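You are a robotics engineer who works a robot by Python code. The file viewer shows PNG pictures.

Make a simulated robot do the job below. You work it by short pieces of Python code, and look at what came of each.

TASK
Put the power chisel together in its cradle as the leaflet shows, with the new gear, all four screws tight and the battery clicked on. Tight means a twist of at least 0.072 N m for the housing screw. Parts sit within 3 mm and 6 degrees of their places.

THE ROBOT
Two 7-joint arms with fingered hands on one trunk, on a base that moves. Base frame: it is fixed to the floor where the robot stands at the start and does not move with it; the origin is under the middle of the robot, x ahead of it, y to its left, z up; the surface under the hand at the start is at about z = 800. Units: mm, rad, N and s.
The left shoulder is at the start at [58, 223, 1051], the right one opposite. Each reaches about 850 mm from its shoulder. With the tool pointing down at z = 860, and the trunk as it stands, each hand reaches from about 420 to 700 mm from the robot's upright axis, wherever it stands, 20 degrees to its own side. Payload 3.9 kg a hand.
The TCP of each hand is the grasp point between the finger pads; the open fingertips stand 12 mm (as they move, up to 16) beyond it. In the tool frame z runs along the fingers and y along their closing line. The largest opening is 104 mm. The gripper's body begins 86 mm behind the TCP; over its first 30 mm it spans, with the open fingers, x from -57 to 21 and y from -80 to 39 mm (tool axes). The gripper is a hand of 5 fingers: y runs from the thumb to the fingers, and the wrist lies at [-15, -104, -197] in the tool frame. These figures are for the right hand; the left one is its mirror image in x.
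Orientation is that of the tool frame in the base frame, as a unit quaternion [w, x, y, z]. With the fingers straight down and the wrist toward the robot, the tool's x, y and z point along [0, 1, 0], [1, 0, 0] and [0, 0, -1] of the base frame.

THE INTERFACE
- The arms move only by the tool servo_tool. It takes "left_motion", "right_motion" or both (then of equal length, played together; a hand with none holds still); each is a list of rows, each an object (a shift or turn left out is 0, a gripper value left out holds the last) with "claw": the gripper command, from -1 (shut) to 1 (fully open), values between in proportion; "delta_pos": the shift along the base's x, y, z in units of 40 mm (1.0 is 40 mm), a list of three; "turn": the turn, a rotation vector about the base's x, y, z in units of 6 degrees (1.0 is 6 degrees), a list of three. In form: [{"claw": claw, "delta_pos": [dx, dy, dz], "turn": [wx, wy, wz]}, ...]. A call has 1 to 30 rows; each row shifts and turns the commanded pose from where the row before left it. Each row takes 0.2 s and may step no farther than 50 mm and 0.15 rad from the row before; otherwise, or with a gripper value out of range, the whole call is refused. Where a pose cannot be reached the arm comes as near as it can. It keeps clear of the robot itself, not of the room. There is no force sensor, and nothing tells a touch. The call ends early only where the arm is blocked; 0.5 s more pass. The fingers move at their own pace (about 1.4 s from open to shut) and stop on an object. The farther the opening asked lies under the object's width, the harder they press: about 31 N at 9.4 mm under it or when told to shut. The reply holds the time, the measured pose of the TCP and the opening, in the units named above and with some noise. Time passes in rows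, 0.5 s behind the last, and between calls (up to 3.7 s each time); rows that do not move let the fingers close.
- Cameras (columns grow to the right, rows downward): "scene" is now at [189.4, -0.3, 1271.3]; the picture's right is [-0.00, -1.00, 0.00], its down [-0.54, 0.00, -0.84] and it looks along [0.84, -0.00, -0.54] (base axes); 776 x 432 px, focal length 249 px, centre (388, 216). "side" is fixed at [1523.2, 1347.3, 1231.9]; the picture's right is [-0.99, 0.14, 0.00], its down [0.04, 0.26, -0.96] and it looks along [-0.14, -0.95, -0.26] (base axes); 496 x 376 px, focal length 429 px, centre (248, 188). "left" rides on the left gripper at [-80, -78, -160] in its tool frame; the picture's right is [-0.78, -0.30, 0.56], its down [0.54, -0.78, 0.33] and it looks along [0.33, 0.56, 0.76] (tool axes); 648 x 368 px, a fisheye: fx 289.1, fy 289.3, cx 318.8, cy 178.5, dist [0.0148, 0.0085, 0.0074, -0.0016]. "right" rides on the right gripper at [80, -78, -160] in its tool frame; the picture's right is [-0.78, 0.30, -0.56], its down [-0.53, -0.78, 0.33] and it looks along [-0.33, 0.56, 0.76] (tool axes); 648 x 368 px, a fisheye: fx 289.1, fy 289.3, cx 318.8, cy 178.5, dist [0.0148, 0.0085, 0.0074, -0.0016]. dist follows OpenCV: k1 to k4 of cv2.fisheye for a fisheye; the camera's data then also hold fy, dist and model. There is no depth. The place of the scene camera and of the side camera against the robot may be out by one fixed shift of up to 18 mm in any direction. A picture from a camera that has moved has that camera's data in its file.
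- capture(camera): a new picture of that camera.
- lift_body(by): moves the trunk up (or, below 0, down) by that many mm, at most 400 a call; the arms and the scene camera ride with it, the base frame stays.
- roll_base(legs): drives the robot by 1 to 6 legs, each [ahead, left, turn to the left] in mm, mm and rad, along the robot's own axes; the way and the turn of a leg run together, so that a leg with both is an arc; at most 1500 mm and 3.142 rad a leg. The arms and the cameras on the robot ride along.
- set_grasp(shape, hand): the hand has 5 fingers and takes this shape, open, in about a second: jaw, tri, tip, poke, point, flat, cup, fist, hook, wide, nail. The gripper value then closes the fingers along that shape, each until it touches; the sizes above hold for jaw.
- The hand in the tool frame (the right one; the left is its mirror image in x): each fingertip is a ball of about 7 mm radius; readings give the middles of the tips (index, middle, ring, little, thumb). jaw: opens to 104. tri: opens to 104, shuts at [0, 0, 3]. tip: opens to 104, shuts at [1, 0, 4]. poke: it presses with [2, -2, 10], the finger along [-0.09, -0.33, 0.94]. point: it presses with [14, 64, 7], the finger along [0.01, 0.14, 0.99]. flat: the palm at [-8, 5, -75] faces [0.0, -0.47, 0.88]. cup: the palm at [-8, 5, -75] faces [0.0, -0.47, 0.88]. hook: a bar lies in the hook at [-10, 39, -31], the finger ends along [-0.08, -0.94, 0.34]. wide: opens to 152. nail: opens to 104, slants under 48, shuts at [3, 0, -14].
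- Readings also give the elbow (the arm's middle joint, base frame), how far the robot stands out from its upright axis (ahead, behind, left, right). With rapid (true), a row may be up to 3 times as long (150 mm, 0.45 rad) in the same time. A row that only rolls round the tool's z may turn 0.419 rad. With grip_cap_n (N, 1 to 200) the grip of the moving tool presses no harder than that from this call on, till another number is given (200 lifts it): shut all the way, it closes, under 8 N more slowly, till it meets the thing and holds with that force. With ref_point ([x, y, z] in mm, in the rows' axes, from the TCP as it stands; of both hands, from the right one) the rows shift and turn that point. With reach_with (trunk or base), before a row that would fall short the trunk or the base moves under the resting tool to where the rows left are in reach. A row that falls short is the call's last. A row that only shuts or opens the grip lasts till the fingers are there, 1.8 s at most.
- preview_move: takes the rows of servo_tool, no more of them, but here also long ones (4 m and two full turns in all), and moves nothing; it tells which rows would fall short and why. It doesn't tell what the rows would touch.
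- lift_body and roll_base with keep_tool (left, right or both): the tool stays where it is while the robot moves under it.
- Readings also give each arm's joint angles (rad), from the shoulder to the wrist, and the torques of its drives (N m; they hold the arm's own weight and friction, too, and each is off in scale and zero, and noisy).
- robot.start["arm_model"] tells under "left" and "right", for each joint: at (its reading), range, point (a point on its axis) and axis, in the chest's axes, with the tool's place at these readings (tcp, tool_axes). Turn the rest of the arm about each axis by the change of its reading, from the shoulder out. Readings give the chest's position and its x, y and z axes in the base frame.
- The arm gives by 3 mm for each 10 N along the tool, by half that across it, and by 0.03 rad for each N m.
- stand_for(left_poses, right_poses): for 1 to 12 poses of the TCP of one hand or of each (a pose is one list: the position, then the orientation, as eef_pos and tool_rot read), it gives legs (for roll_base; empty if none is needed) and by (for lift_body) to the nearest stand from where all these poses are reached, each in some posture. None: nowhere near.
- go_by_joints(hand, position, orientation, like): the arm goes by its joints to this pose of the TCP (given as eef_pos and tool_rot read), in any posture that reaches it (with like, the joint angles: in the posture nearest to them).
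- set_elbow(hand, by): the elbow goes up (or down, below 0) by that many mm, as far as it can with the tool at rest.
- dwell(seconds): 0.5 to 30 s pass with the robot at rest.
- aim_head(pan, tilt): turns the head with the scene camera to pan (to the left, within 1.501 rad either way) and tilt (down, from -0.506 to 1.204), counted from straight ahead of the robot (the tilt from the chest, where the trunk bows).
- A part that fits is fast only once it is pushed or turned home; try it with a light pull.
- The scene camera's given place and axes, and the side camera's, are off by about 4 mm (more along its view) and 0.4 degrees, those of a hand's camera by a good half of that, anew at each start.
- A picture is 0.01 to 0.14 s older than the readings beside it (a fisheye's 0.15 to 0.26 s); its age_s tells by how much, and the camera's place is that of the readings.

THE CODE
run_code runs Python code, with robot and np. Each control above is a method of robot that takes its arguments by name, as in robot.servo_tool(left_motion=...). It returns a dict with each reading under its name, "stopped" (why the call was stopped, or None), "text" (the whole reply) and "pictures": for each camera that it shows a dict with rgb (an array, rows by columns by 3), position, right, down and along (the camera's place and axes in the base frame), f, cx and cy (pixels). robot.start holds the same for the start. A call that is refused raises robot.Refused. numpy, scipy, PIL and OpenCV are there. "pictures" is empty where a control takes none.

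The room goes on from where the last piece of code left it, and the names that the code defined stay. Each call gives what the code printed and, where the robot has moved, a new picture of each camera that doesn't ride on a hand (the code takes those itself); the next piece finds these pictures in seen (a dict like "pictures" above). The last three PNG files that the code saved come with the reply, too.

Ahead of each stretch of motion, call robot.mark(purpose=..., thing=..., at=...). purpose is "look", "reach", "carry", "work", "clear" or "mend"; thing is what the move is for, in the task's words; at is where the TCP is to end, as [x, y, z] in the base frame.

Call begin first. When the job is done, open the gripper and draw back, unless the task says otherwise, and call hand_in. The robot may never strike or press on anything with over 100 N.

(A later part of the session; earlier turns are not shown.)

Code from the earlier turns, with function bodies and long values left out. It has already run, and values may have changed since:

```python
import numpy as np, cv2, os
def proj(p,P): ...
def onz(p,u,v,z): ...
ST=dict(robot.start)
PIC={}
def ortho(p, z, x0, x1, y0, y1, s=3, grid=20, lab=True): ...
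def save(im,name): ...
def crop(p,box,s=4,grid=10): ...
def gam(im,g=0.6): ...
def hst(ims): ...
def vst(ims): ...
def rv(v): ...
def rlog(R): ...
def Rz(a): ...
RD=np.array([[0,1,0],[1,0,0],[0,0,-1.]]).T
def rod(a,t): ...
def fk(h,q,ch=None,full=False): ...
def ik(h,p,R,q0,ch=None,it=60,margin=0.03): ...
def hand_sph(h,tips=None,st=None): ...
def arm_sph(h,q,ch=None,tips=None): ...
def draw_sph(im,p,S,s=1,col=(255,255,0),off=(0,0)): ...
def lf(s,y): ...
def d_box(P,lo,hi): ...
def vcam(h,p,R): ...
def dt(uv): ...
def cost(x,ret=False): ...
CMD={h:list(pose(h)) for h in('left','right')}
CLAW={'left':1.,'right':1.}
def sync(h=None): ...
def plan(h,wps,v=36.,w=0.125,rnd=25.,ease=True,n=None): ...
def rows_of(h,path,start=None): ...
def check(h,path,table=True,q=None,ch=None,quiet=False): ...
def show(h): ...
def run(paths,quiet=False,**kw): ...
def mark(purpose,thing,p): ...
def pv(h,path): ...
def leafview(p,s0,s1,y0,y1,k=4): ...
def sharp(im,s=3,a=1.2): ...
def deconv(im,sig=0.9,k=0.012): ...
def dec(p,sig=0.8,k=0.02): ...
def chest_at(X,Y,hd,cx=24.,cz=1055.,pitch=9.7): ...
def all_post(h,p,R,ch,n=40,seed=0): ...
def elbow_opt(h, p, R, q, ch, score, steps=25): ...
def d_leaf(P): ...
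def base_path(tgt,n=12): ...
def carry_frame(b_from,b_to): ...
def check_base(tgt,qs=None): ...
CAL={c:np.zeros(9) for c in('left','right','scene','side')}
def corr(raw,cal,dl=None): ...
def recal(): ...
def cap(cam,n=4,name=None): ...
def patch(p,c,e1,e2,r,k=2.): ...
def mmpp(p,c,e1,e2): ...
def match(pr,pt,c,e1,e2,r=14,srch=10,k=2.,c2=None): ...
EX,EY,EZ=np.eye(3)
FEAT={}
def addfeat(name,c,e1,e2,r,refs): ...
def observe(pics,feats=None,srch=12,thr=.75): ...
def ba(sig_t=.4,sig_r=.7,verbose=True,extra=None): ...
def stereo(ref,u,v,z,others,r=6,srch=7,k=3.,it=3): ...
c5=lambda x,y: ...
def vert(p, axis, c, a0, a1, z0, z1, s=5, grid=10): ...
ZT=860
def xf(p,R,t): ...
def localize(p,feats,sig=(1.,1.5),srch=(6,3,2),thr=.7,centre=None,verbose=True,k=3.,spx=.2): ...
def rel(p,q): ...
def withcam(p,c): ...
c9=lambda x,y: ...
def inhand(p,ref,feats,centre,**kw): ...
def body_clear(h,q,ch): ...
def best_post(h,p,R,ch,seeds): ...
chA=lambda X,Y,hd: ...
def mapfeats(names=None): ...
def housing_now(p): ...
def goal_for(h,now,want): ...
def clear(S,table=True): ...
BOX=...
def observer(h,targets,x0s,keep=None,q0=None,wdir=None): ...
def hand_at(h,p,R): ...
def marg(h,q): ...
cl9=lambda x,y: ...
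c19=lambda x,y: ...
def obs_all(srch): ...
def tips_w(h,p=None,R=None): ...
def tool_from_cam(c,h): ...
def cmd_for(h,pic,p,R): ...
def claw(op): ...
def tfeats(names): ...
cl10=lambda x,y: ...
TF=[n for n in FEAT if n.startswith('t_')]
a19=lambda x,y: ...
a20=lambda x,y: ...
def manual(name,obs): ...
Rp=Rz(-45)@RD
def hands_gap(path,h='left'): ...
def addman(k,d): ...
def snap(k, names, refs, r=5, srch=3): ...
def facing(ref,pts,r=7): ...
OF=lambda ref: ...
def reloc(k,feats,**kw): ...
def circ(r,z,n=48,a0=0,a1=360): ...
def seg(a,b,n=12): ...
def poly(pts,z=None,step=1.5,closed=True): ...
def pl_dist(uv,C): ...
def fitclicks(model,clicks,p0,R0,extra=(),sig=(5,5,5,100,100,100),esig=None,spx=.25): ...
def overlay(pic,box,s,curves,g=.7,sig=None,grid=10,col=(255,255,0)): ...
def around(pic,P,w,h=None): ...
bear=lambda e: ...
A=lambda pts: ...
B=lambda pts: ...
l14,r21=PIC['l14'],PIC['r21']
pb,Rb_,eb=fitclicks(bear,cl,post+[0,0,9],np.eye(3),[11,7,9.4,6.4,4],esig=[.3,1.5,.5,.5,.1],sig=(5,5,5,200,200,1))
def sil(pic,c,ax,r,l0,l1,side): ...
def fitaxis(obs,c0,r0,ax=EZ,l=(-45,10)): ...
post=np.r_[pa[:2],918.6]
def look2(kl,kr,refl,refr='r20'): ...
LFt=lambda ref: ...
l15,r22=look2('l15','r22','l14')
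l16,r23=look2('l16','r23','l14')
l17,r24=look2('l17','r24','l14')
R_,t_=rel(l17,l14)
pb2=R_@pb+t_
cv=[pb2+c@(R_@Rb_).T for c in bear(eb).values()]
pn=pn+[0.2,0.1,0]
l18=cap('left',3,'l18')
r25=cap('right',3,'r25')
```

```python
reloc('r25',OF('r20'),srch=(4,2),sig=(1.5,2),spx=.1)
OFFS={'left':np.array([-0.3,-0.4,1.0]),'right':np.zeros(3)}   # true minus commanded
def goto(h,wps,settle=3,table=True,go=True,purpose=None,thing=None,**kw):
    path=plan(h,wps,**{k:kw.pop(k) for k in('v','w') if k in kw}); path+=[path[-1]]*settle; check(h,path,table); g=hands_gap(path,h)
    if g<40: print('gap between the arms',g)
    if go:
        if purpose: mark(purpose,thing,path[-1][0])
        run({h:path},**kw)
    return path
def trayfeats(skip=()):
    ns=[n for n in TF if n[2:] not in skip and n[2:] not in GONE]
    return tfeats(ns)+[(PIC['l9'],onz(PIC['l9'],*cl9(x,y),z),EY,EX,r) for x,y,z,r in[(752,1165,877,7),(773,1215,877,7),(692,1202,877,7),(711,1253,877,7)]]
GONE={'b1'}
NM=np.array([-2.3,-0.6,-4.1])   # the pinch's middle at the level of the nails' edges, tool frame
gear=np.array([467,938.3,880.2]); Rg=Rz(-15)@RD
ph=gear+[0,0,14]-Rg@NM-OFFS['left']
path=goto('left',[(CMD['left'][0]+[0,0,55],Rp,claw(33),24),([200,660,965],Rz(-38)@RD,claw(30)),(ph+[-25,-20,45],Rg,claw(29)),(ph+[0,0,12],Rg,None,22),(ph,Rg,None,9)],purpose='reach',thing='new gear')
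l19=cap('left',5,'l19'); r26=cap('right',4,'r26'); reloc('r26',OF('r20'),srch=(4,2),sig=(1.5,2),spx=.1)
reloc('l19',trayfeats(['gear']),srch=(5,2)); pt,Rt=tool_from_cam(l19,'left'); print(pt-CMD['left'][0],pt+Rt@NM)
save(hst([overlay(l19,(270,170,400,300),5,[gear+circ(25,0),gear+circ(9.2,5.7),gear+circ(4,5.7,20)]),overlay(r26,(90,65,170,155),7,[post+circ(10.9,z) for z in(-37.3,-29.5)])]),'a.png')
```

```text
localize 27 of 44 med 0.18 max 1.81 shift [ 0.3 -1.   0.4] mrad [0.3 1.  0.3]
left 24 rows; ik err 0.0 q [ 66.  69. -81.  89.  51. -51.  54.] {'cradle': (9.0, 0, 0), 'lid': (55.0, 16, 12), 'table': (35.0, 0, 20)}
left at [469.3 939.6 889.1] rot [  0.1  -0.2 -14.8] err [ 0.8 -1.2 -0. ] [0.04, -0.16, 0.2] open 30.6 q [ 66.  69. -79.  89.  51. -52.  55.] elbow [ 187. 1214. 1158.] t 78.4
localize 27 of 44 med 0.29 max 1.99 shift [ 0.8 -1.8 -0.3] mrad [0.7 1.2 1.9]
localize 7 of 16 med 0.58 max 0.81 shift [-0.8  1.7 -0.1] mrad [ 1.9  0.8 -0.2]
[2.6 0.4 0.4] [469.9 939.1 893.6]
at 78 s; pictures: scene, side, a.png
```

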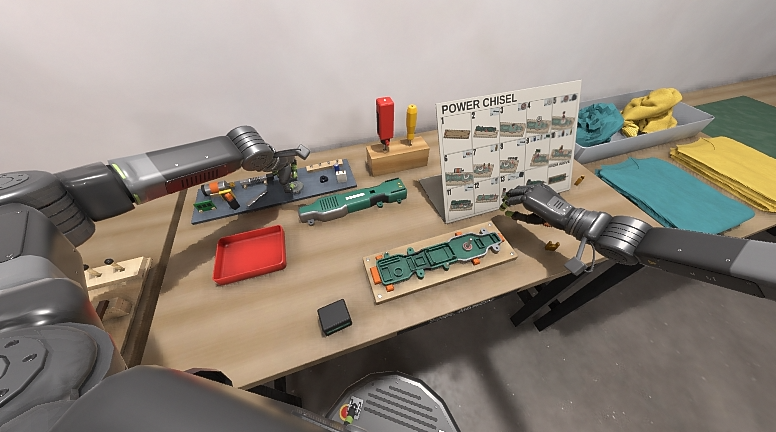

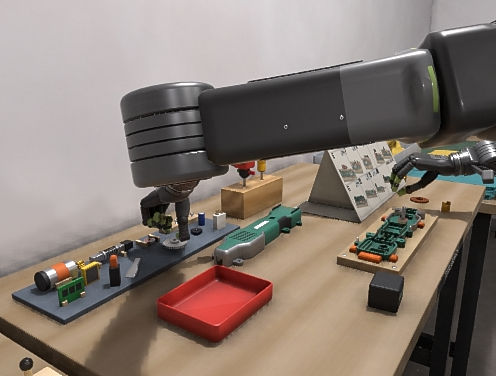

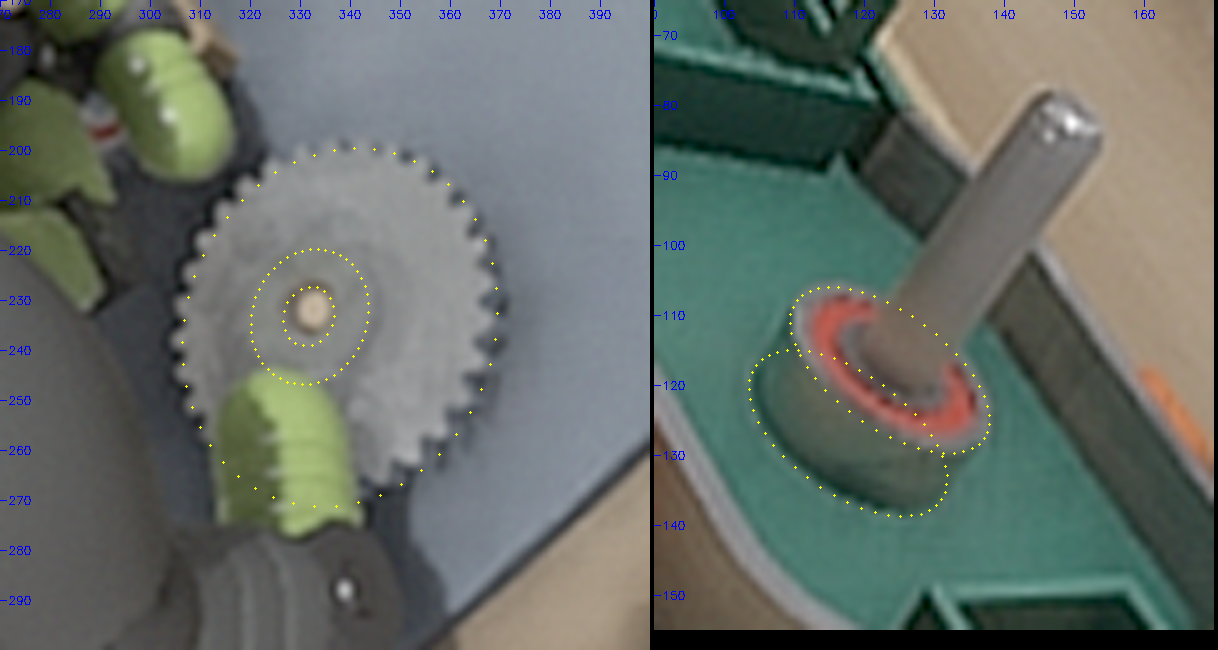

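```python
s9=cap('scene',4,'s9'); d6=cap('side',4,'d6')
print([np.round(p[0]).tolist() for p in path[:20:2]])
save(vst([hst([crop(PIC['s8'],(190,130,480,340),2.6,0),crop(s9,(190,130,480,340),2.6,0)]),ortho(s9,890,180,460,560,1060,2.4,20),crop(l19,(0,0,648,368),1.6,0)]),'a.png')
```

```text
[[117.0, 561.0, 895.0], [121.0, 566.0, 937.0], [160.0, 613.0, 954.0], [206.0, 666.0, 963.0], [255.0, 718.0, 958.0], [303.0, 770.0, 952.0], [352.0, 822.0, 946.0], [400.0, 874.0, 940.0], [444.0, 921.0, 929.0], [466.0, 939.0, 901.0]]
at 78 s; pictures: a.png
```

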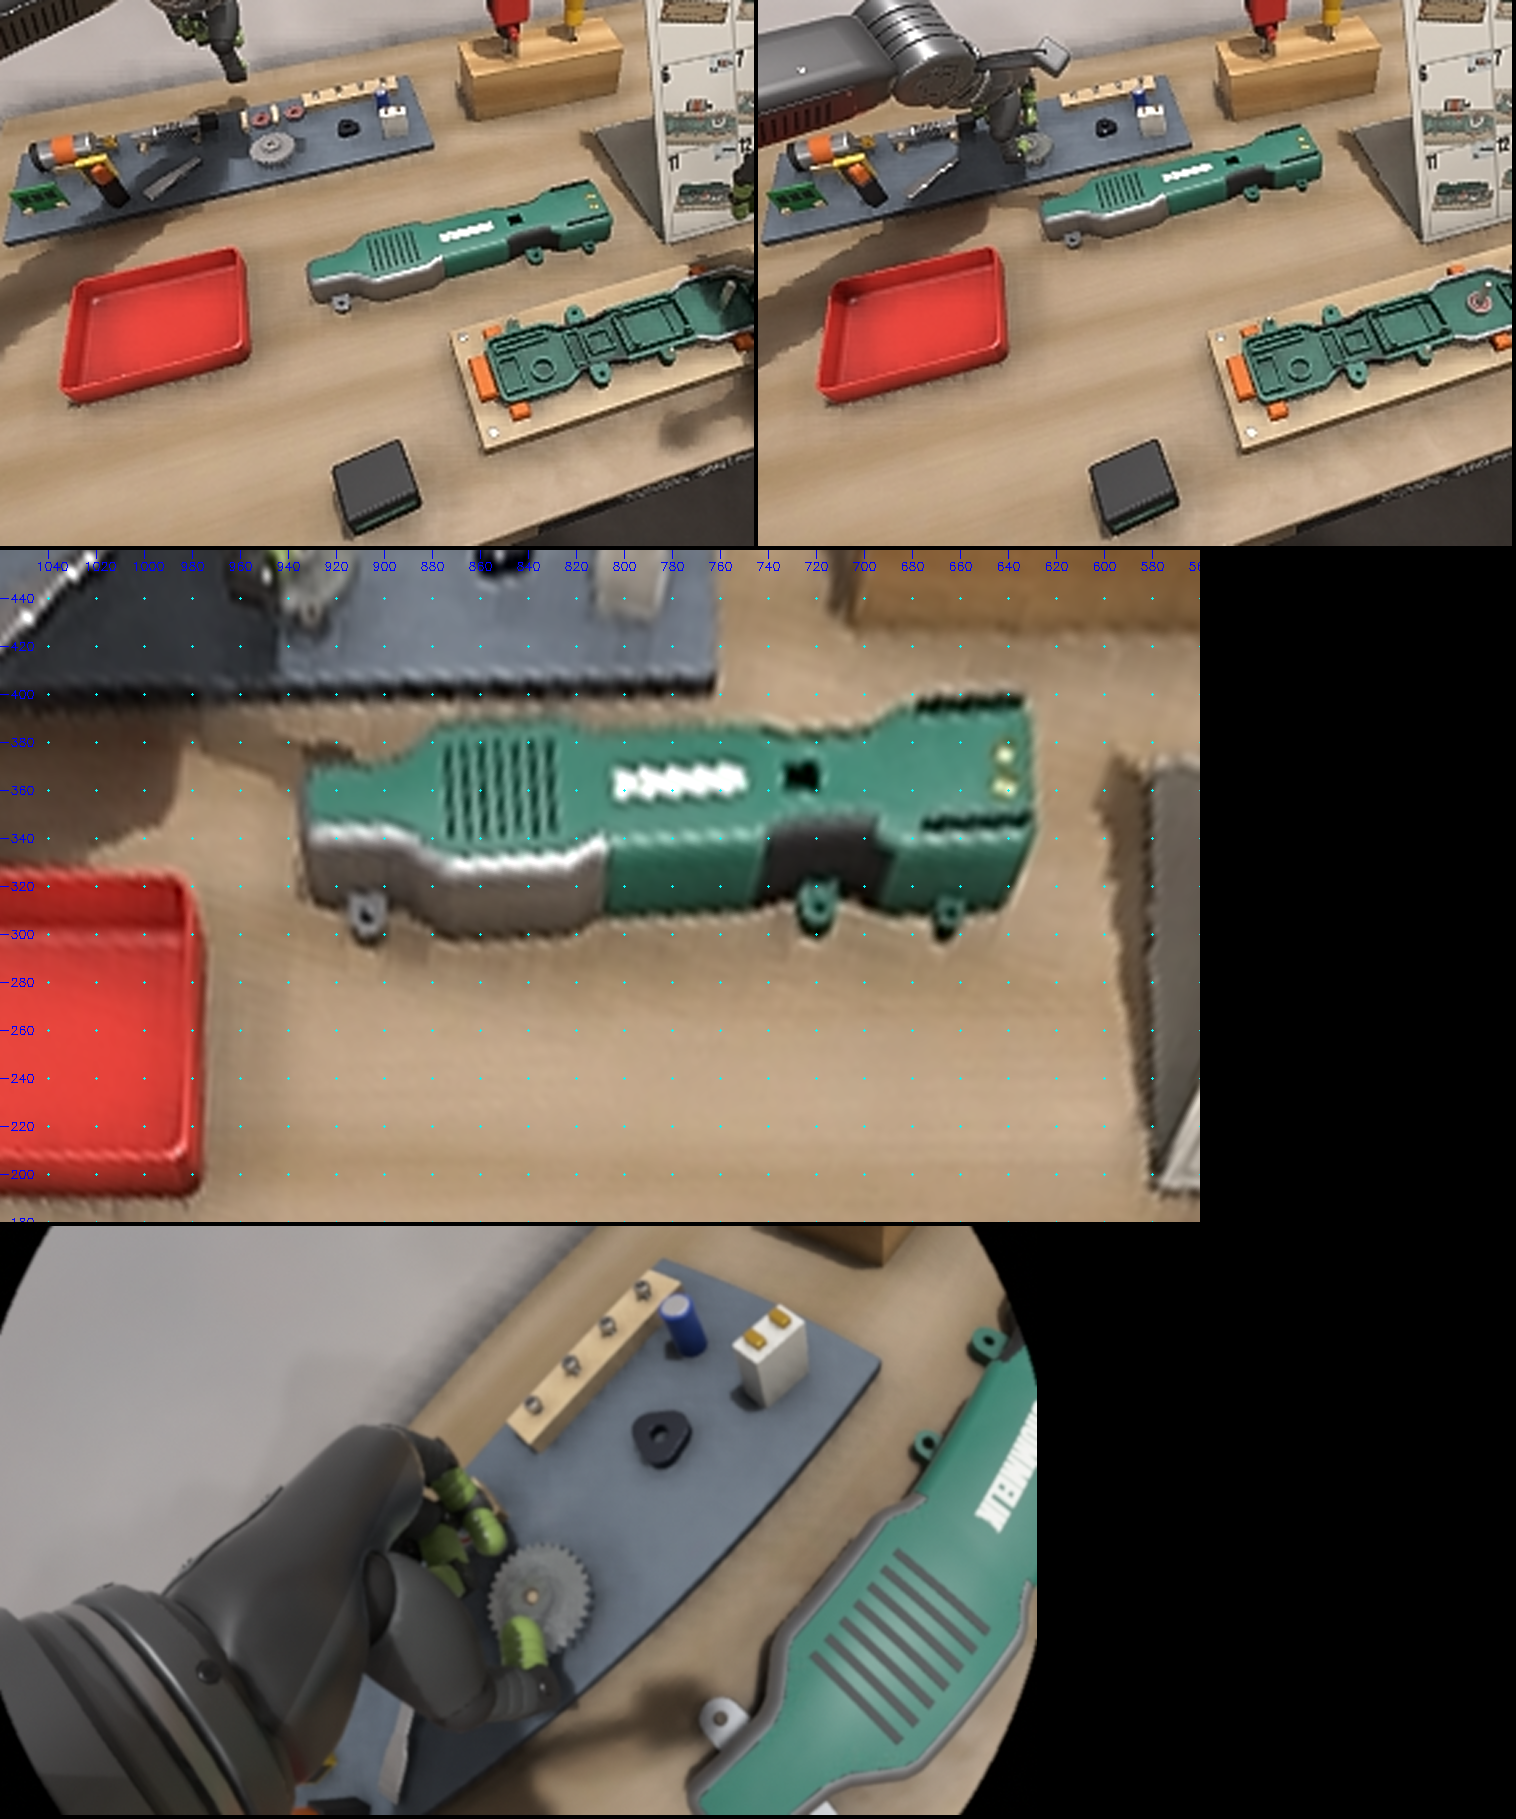

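```python
BOX['lid']=([318,625,ZT],[410,945,900])
g2=onz(l19,332.3,231.6,886); print(g2)
def nail_down(h,pic,target,R,width,press=1.5,cap_n=5,thing='',lift=(0,8,16,24,32)):
    pt,Rt=tool_from_cam(pic,h); nm=NM*([1,1,1] if h=='left' else [-1,1,1])
    pg_=CMD[h][0]+(np.array(target)-(pt+Rt@nm))-[0,0,press]; dz=CMD[h][0][2]-pg_[2]; c=CLAW[h]
    mark('reach',thing,pg_)
    run({h:[(pg_+[0,0,dz*a],R,c) for a in(.7,.35,.1,0)]},grip_cap_n=cap_n)
    run({h:[(pg_,R,-1)]}); print(ST[h+'_fingertips'])
    return pg_
def lift(h,thing,zs=(0,8,16,24,32,32)):
    p,R=CMD[h]; mark('carry',thing,p+[0,0,zs[-1]]); run({h:[(p+[0,0,z],R,CLAW[h]) for z in zs]}); print(ST[h+'_fingertips'])
pg2=nail_down('left',l19,[g2[0],g2[1],880.2],Rg,18.5,cap_n=7,thing='new gear')
l20=cap('left',3,'l20')
lift('left','new gear',(0,0,4,10,18,26,32,32))
l21=cap('left',4,'l21'); d7=cap('side',4,'d7')
save(hst([overlay(l20,(270,170,390,290),4,[],grid=0),overlay(l21,(270,170,390,290),4,[],grid=0),gam(crop(d7,(135,195,205,260),7,0))]),'a.png')
```

```text
[467.6 937.3 886. ]
left at [467.4 937.3 878.1] rot [ -0.2  -0.3 -14.8] err [ 1.2 -1.7  3.9] [-0.28, -0.23, 0.23] open 30.8 q [ 64.  68. -79.  89.  49. -50.  56.] elbow [ 189. 1212. 1154.] t 79.5
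left at [466.9 936.3 875.5] rot [ -0.2  -0.3 -14.8] err [ 0.8 -2.6  1.3] [-0.28, -0.23, 0.23] open 21.2 q [ 64.  68. -79.  89.  49. -50.  56.] elbow [ 189. 1212. 1154.] t 80.2
[[-3.4, 14.2, -13.3], [9.0, -4.0, -45.9], [25.4, -6.9, -55.5], [35.9, -8.4, -62.2], [-2.5, -17.6, -15.4]]
left at [465.5 938.  906.6] rot [ -0.2  -0.1 -14.8] err [-0.7 -1.   0.4] [-0.16, -0.04, 0.2] open 10.9 q [ 67.  70. -78.  92.  52. -54.  54.] elbow [ 186. 1217. 1163.] t 82.2
[[-4.1, 12.2, -13.7], [7.9, -1.7, -58.1], [25.0, -6.7, -65.6], [37.1, -6.5, -69.3], [-2.7, -14.5, -14.1]]
at 82 s; pictures: scene, side, a.png
```

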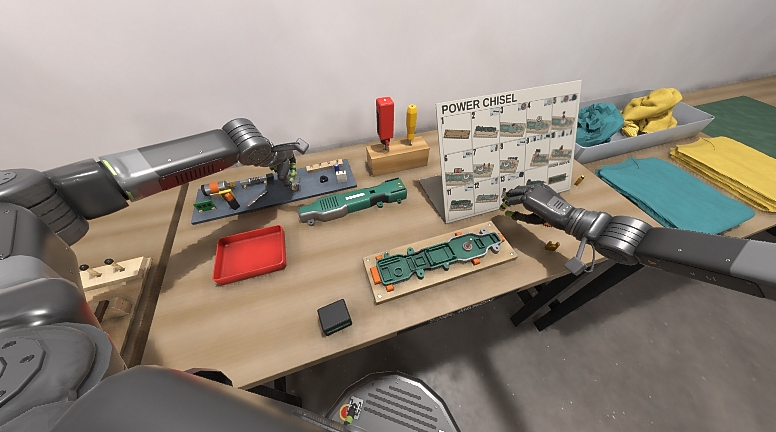

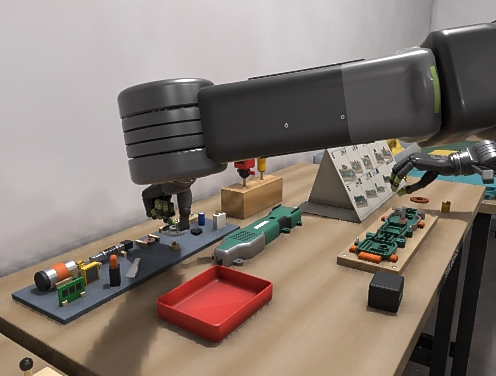

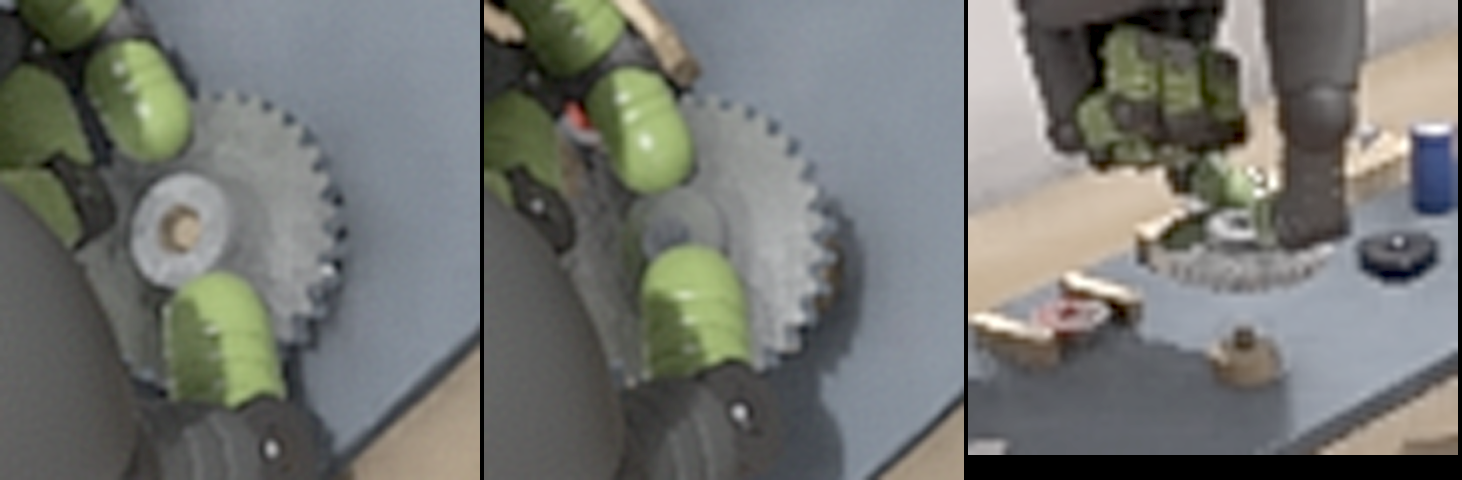

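```python
GONE|={'gear'}
gt=np.array([-3.3,-1.0,2.0]); php=post+[0,0,7]-Rp@gt-OFFS['left']
path=goto('left',[([440,905,960],Rz(-18)@RD,-1,30),([170,610,965],Rz(-42)@RD,-1),(php+[0,0,10],Rp,-1,22),(php,Rp,-1,7)],settle=4,purpose='carry',thing='new gear')
l22,r27=look2('l22','r27','l14')
R_,t_=rel(l22,l21); print(ST['left_fingertips'])
pt,Rt=tool_from_cam(l22,'left'); gb=pt+Rt@gt; print(gb-post)
cv=[gb+circ(25,6),gb+circ(25,0),gb+circ(9.2,12)]
save(hst([overlay(l22,(280,180,370,275),8,cv),overlay(r27,(105,20,205,125),8,cv)]),'a.png')
```

```text
left 24 rows; ik err 0.1 q [ 72.  14. -85. 101.  36. -85.  77.] {'cradle': (40.0, 0, 19), 'lid': (39.0, 16, 0)}
left at [117.9 560.7 927.3] rot [  0.   -0.3 -44.9] err [-1.3  0.4  0.7] [-0.09, -0.24, 0.08] open 11.0 q [ 74.  14. -87. 102.  37. -85.  78.] elbow [ 201.  913. 1119.] t 87.7
localize 26 of 44 med 0.22 max 1.58 shift [ 0.9 -0.4  1. ] mrad [-0.2 -0.2 -0.7]
localize 24 of 45 med 0.29 max 1.56 shift [-0.6 -2.3  0.5] mrad [-0.6 -0.1  3.4]
[[-4.1, 12.2, -13.7], [7.7, -2.0, -58.9], [25.8, -5.1, -64.7], [37.7, -6.5, -70.4], [-2.6, -14.4, -15.2]]
[ 1.1 -2.6  6.6]
at 88 s; pictures: scene, side, a.png
```

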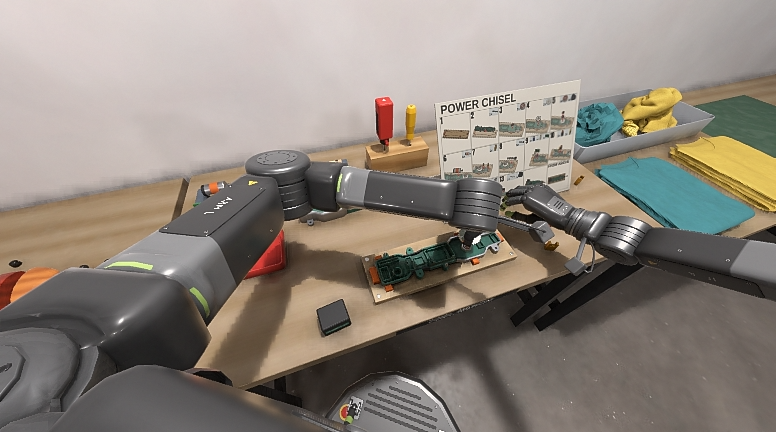

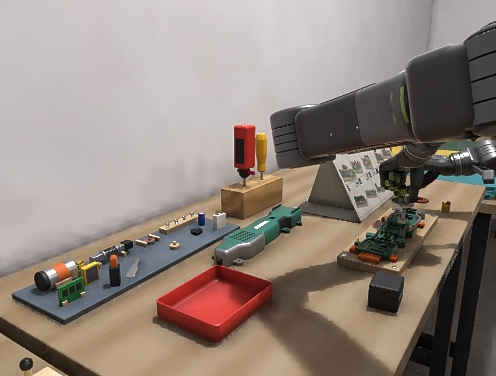

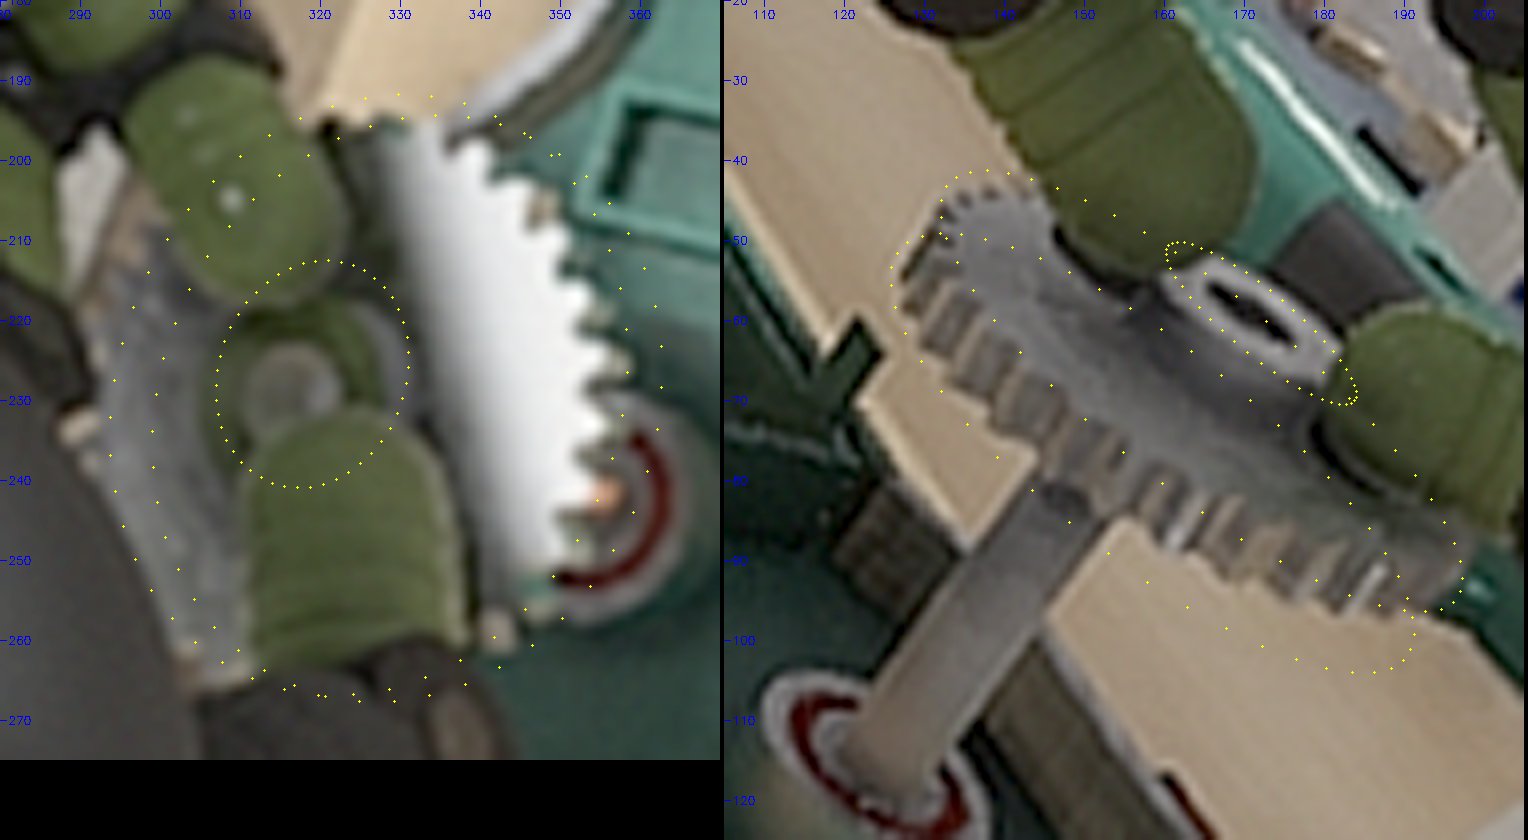

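```python
def resid(pic,feats):
    out=[]
    for pr,P,e1,e2,r_ in feats:
        m=match(pr,pic,P,e1,e2,r_,2,3.)
        if m and m[1]>.7: out.append((P.round(0).tolist(),(proj(pic,m[0])-proj(pic,P)).round(1).tolist()))
    return out
print(resid(r27,OF('r20')))
HO=lambda ref:facing(ref,[FEAT[n]['P'] for n in('m_h4','m_h1','m_fr','m_ff','m_nf','m_nr','m_p2','m_dw')]+[np.array(P) for P in([88,597,891.],[116,471,891.],[100,475,891.],[84,528,891.],[98,605,900.],[83.7,693,891.])],6)
HL=lambda ref:[(PIC[ref],FEAT[n]['P'],EY,EX,7) for n in('m_h4','m_h1','m_fr','m_ff','m_nf','m_nr','m_p2','m_dw')]+[(PIC[ref],np.array(P),EY,EX,8) for P in([88,597,891.],[103,473,891.],[129,473,891.],[84,528,891.],[98,513,891.])]
def look2(kl,kr,refl='l14',refr='r20',n=5):
    cap('left',n,kl); cap('right',n,kr)
    reloc(kr,HO(refr),srch=(4,2),sig=(1.5,1.5),spx=.1); reloc(kl,HL(refl),srch=(4,2),sig=(1.5,1.5),spx=.1); return PIC[kl],PIC[kr]
for k,F in(('r27',HO('r20')),('l22',HL('l14'))):
    PIC[k].update(corr(PIC[k]['raw'],CAL[PIC[k]['cam']])); reloc(k,F,srch=(4,2),sig=(1.5,1.5),spx=.1)
gearm=lambda e:dict(tt=circ(e[0],e[1],72),tb=circ(e[0],0,72),hub=circ(e[2],e[1]+e[3]),bore=circ(e[4],e[1]+e[3],24))
def cr(x0,y0,s,dx=0,dy=0): return lambda pts:[(x0+(x-dx)/s,y0+(y-dy)/s) for x,y in pts]
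A=cr(280,180,8);B=cr(105,20,8,724)
cl=[(l22,'bore',A([(245,390),(262,352),(295,341),(330,360),(340,395),(255,425)])),(l22,'hub',A([(200,375),(235,315),(300,297),(360,325),(378,375)])),(l22,'tt',A([(435,122),(490,150),(533,185),(568,232),(588,290),(604,435),(580,545),(95,385),(112,500),(150,600)])),
    (r27,'bore',B([(1205,280),(1298,348),(1255,298),(1245,328)])),(r27,'hub',B([(1225,258),(1290,295),(1338,345),(1165,285),(1215,335),(1290,377)])),
    (r27,'tb',B([(905,300),(935,358),(990,408),(1040,450),(1175,548),(1235,578),(1295,598),(1345,613),(1400,610)])),(r27,'tt',B([(975,192),(942,215),(962,285),(1005,330),(1120,432),(1185,478),(1290,525),(1385,565),(1465,550)]))]
pb,Rb_,eb=fitclicks(gearm,cl,gb,np.eye(3),[25,6,9.2,6,4.2],esig=[.4,1,.5,1,.2],sig=(5,5,5,200,200,1),spx=.4)
pa=fitaxis([(r27,B([(1030,485),(862,712),(1100,530),(935,780)])),(l14,[(290+x/9,195+y/9) for x,y in[(410,337),(500,365),(390,445),(520,482)]])],post,3.9)
print(pb-post)
cv=[pb+c@Rb_.T for c in gearm(eb).values()]+[post+circ(3.9,z,20) for z in(0,-29.5)]+[post+circ(10.9,-29.5)]
save(hst([overlay(l22,(280,180,370,275),8,cv),overlay(r27,(105,20,205,135),7,cv)]),'a.png')
```

```text
[([144.0, 497.0, 891.0], [-1.0, -0.8]), ([89.0, 496.0, 891.0], [-0.9, -1.2]), ([128.0, 530.0, 890.0], [-1.6, -0.1]), ([129.0, 518.0, 889.0], [-1.0, -0.9]), ([104.0, 518.0, 889.0], [-0.5, -0.8]), ([103.0, 530.0, 889.0], [-0.2, -0.3]), ([129.0, 487.0, 889.0], [-1.1, -1.0]), ([163.0, 462.0, 879.0], [0.0, 0.1]), ([70.0, 462.0, 878.0], [0.1, -0.1]), ([83.0, 629.0, 901.0], [-0.3, -0.0]), ([75.0, 558.0, 883.0], [0.3, 0.4]), ([115.0, 465.0, 883.0], [-0.2, 0.0]), ([58.0, 451.0, 872.0], [0.1, -0.0]), ([336.0, 548.0, 1083.0], [0.1, -0.0]), ([313.0, 516.0, 1043.0], [-0.2, -0.5]), ([293.0, 547.0, 1008.0], [0.1, 0.0]), ([268.0, 515.0, 964.0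], [0.0, 0.1]), ([232.0, 515.0, 902.0], [-0.0, 0.0]), ([336.0, 469.0, 1083.0], [0.1, 0.0]), ([313.0, 436.0, 1042.0], [-0.4, -0.4]), ([293.0, 469.0, 1008.0], [0.1, 0.1]), ([250.0, 468.0, 934.0], [-0.2, 0.0]), ([337.0, 310.0, 1083.0], [0.0, -0.1]), ([232.0, 278.0, 902.0], [-0.6, 0.5]), ([348.0, 520.0, 1103.0], [-0.0, -0.1]), ([348.0, 461.0, 1103.0], [-0.0, 0.0])]
localize 13 of 14 med 0.4 max 1.0 shift [ 0.  -1.6  1.9] mrad [-0.1  0.6 -1.1]
localize 12 of 13 med 0.09 max 0.7 shift [-0.4 -1.9  0.9] mrad [-0.3  0.6 -0.8]
fit [118.73, 556.91, 927.09] turn [-4.3 -3.1 -0. ] extra [24.44, 4.5, 8.79, 5.66, 4.42] sd [0.14, 0.12, 0.17] [0.3 0.5 0.1] rms [0.23, 1.0, 0.78, 0.28, 0.96, 0.42, 0.42]
axis [115.95, 558.28, 918.6] r 3.95 [ 0.9  0.  -1.2  0.4  0.3  0.7 -0.5 -0.5]
[ 2.9 -1.4  8.5]
at 88 s; pictures: a.png
```

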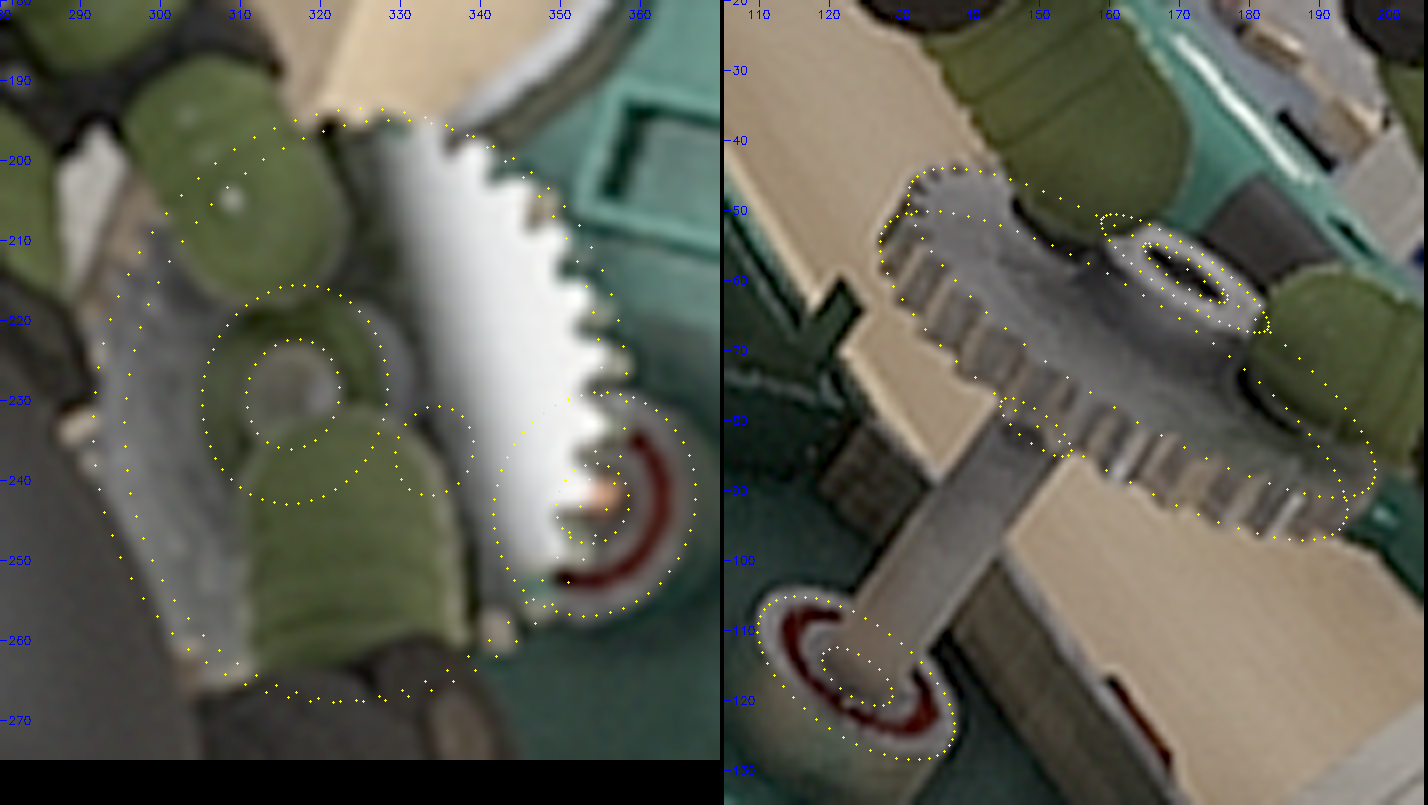

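```python
def look2(kl,kr,refl='l14',refr='r20',n=5):
    cap('left',n,kl); cap('right',n,kr)
    reloc(kr,HO(refr),srch=(4,2),sig=(2.5,5),spx=.1); reloc(kl,HL(refl),srch=(4,2),sig=(2.5,4),spx=.1); return PIC[kl],PIC[kr]
def slerp_to(h,p,R,n,settle=2):
    p0,R0=CMD[h]; w=rlog(R@R0.T); a=[(1-np.cos(np.pi*(k+1)/n))/2 for k in range(n)]
    return [(p0+(p-p0)*t,rv(w*t)@R0,CLAW[h]) for t in a]+[(np.array(p,float),R,CLAW[h])]*settle
pn,Rn=goal_for('left',(pb,Rb_),(post+[0,0,2.5],np.eye(3)))
mark('carry','new gear',pn)
r=run({'left':slerp_to('left',pn,Rn,3,3)})
l23,r28=look2('l23','r28')
R_,t_=rel(l23,l22); pb2=R_@pb+t_; Rb2=R_@Rb_; print(pb2-post,np.degrees(rlog(Rb2)))
cv=[pb2+c@Rb2.T for c in gearm(eb).values()]+[post+circ(3.9,z,20) for z in(-29.5,)]+[post+circ(10.9,-29.5)]
save(hst([overlay(l23,(280,180,370,275),8,cv),overlay(r28,(105,30,205,135),8,cv)]),'a.png')
```

```text
left at [116.3 561.8 920.7] rot [  3.1   4.3 -45. ] err [-0.1  0.1 -0.1] [0.02, -0.42, -0.05] open 11.0 q [ 74.  12. -85.  98.  42. -86.  75.] elbow [ 197.  904. 1114.] t 89.0
localize 13 of 14 med 0.41 max 1.68 shift [ 0.3 -1.2  1.6] mrad [-0.2 -0.1 -2.6]
localize 12 of 13 med 0.11 max 0.55 shift [-0.7  0.   0.6] mrad [-0.5 -0.2  0.1]
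[-0.2  1.4  2.6] [-0.  -0.2  0.1]
at 89 s; pictures: scene, side, a.png
```

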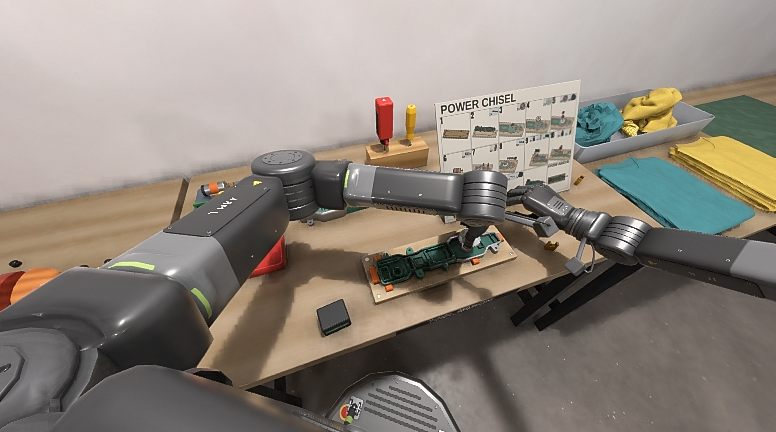

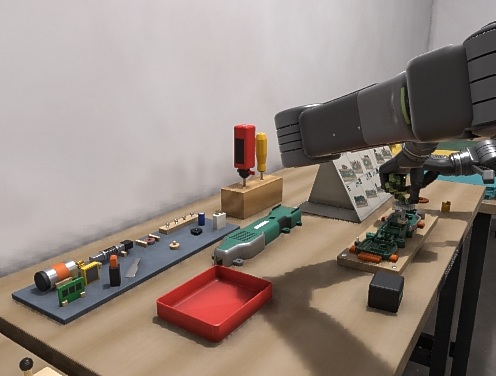

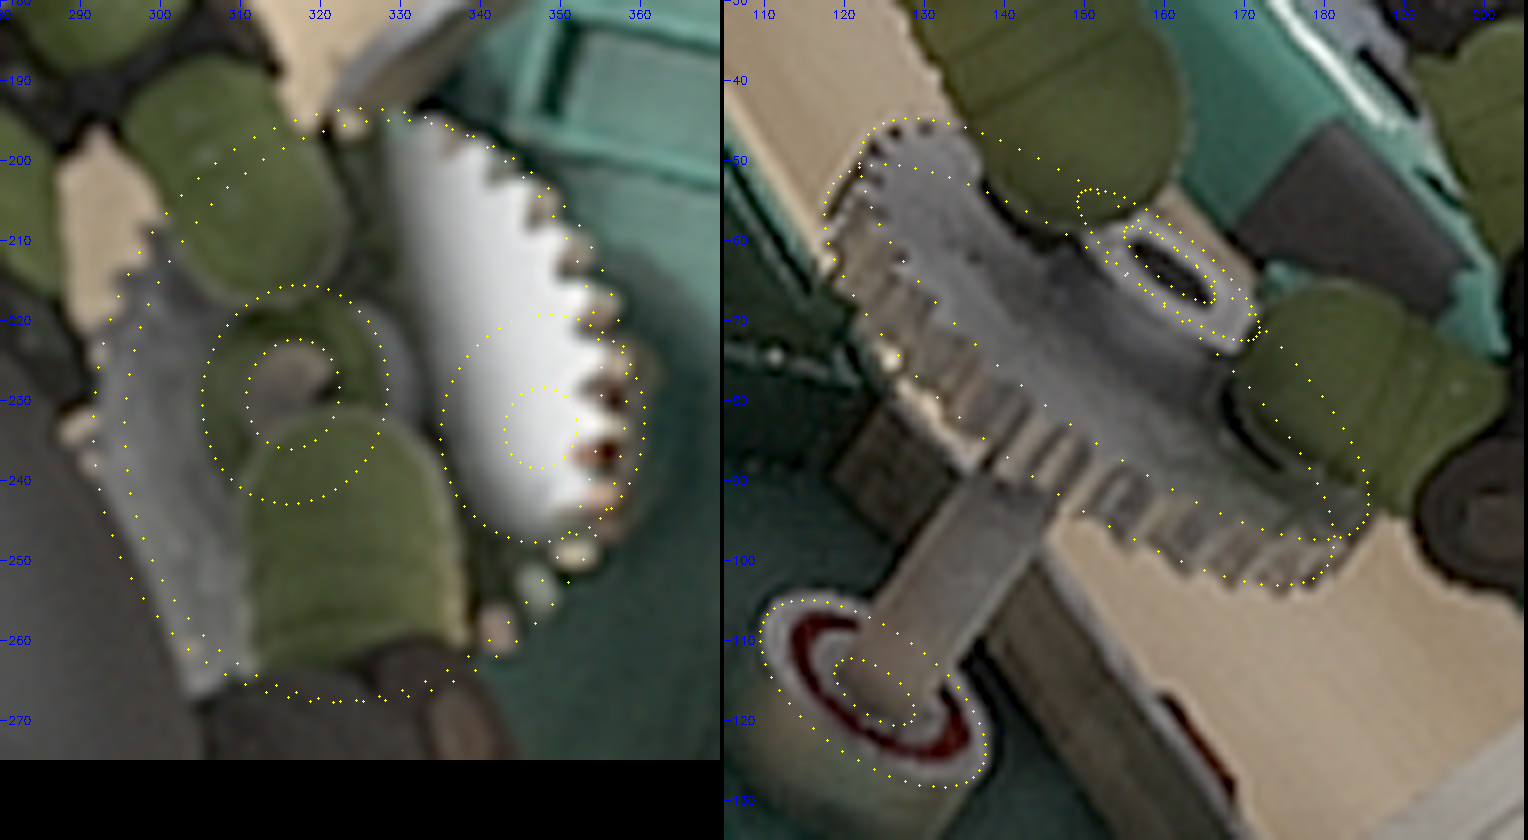

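```python
pn=pn+[0.15,-1.4,0]
mark('carry','new gear',pn+[0,0,-28])
r=run({'left':[(pn+[0,0,z],Rn,-1) for z in(0,0,-1.5,-3,-5,-7,-7,-7)]})
l24,r29=look2('l24','r29')
R_,t_=rel(l24,l22); pb2=R_@pb+t_; Rb2=R_@Rb_; print(pb2-post,np.degrees(rlog(Rb2)))
cv=[pb2+c@Rb2.T for c in gearm(eb).values()]
save(hst([overlay(l24,(280,180,370,275),5,cv),overlay(r29,(105,30,205,135),5,cv)]),'a.png')
```

```text
left at [115.4 558.3 914.8] rot [  3.1   4.3 -44.9] err [-1.1 -2.   1. ] [0.03, -0.42, 0.06] open 11.1 q [ 73.  12. -86.  98.  41. -85.  75.] elbow [ 196.  903. 1114.] t 90.9
localize 12 of 14 med 0.21 max 0.87 shift [-1.3 -1.2  1.2] mrad [ 1.1 -0.9 -4.5]
localize 12 of 13 med 0.09 max 0.51 shift [-0.8  0.6  1.8] mrad [-1.1  2.  -4.1]
[-0.1 -0.2 -3.7] [ 0.  -0.1 -0.2]
at 91 s; pictures: scene, side, a.png
```

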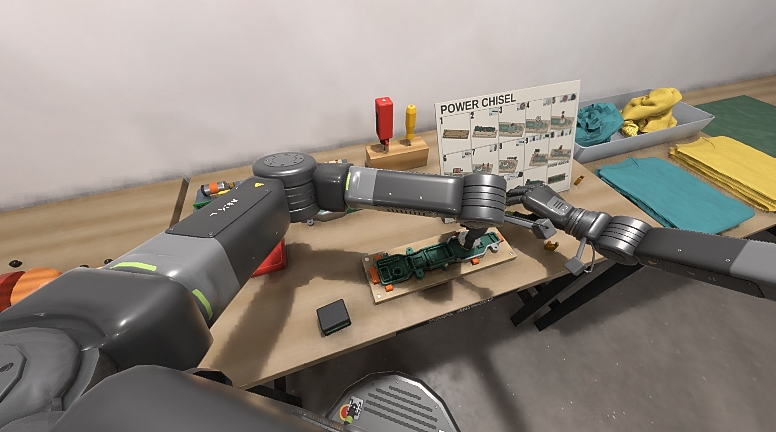

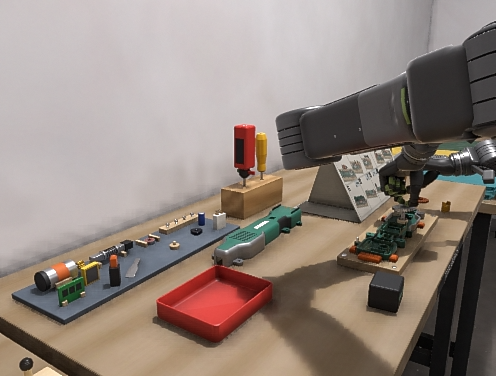

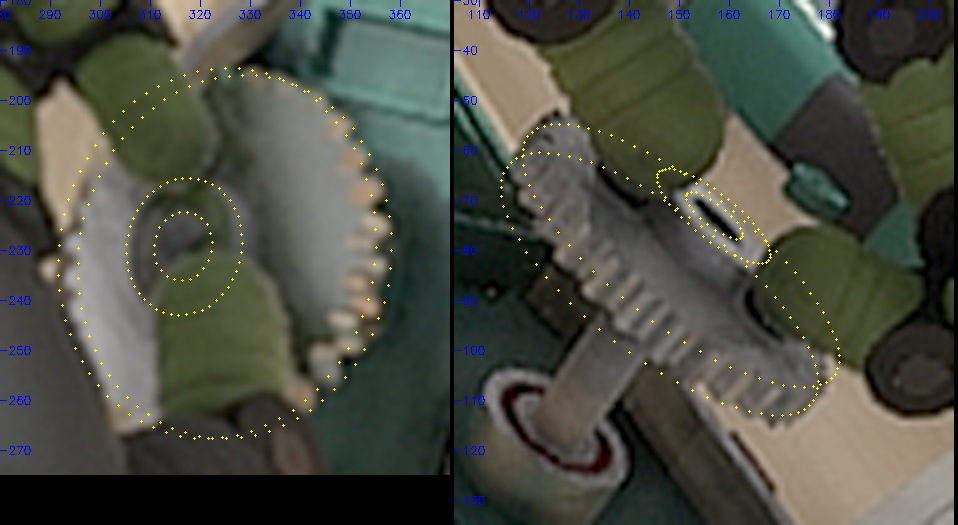

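```python
save(hst([overlay(l24,(285,188,365,273),9,[]),overlay(r29,(108,45,193,130),9,[post+circ(3.9,z,24) for z in(0,-10,-20,-29.5)])]),'a.png')
```

```text
at 91 s; pictures: a.png
```

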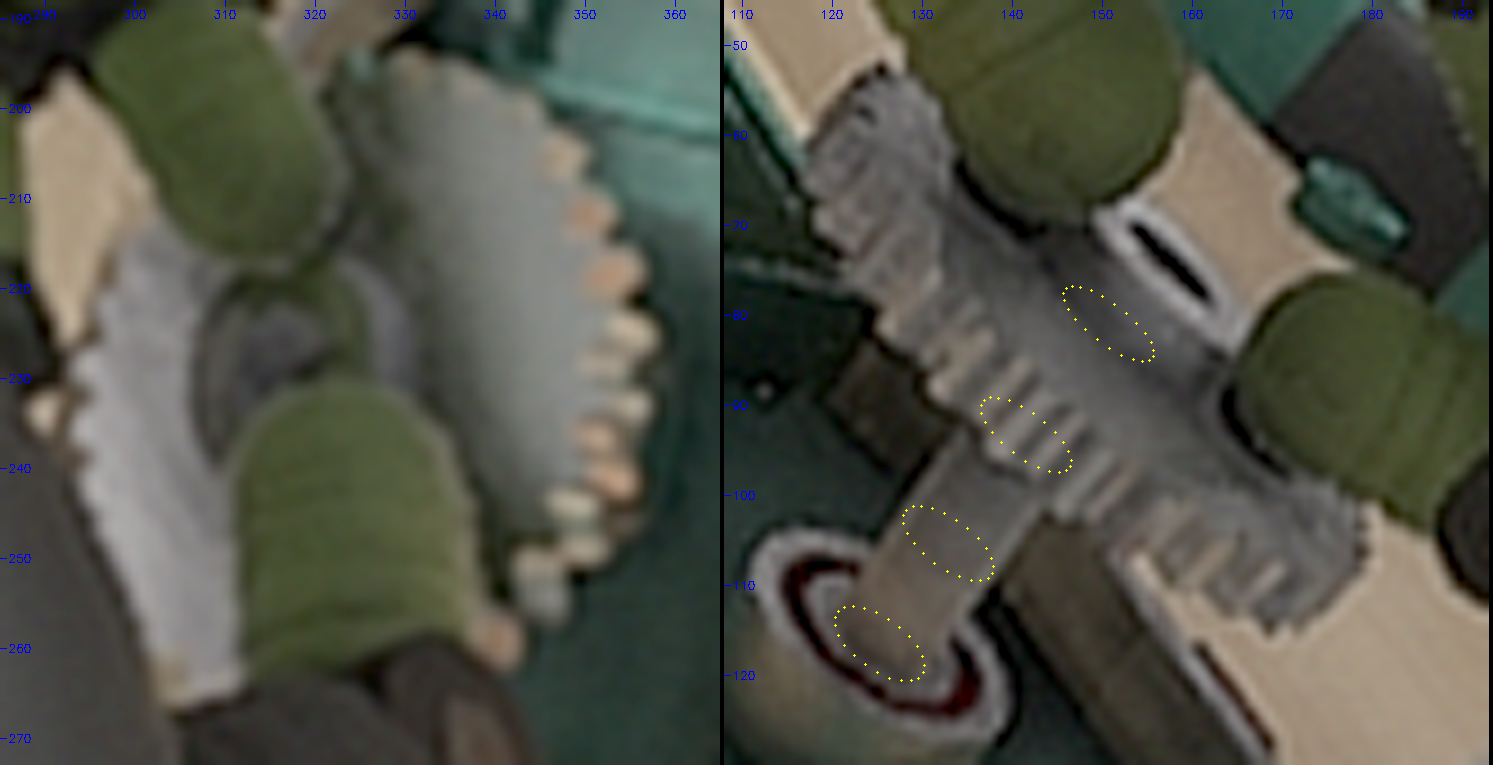

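```python
A=cr(285,188,9);B=cr(108,45,9,724)
cl=[(l24,'bore',A([(232,345),(255,305),(290,290),(325,310),(337,345)])),(l24,'hub',A([(193,370),(215,300),(345,275),(370,330)])),(l24,'tt',A([(125,235),(92,295),(68,370),(72,440),(90,540),(465,62),(515,97),(560,150)])),(l24,'tb',A([(620,215),(648,272),(658,335),(655,410),(640,480),(612,550),(568,610)])),
    (r29,'bore',B([(1132,222),(1212,302),(1180,254),(1165,273)])),(r29,'hub',B([(1130,198),(1190,240),(1240,305),(1100,228),(1150,290),(1215,343)])),
    (r29,'tb',B([(805,165),(812,220),(845,280),(882,335),(930,392),(1060,512),(1130,565),(1180,597),(1235,622),(1275,632)])),(r29,'tt',B([(890,65),(862,105),(1365,530),(1290,565),(1240,540),(1185,505),(1130,462),(1075,412),(1035,360),(990,305)]))]
pb3,Rb3,_=fitclicks(gearm,cl,pb2,np.eye(3),eb,esig=[.1,.2,.2,.2,.1],sig=(5,5,5,200,200,1),spx=.4)
pa=fitaxis([(r29,B([(950,440),(862,572),(1040,510),(965,625)])),(l14,[(290+x/9,195+y/9) for x,y in[(410,337),(500,365),(390,445),(520,482)]])],post,3.9)
print(pb3-post, pb3+Rb3@[0,0,10.1]-post)
cv=[pb3+c@Rb3.T for c in gearm(eb).values()]
save(hst([overlay(l24,(285,188,365,273),6,cv),overlay(r29,(108,45,193,130),6,cv)]),'a.png')
```

```text
fit [115.29, 557.79, 914.55] turn [1.7 7.3 0. ] extra [24.64, 5.38, 8.41, 4.7, 4.66] sd [0.14, 0.14, 0.16] [0.3 0.4 0.1] rms [0.66, 0.47, 0.56, 0.7, 0.53, 0.29, 0.21, 0.72]
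axis [115.9, 558.28, 918.6] r 4.23 [-0.   0.2 -0.4  0.2 -0.1  0.3 -0.1 -0.1]
[-0.6 -0.5 -4. ] [ 0.7 -0.8  6. ]
at 91 s; pictures: a.png
```

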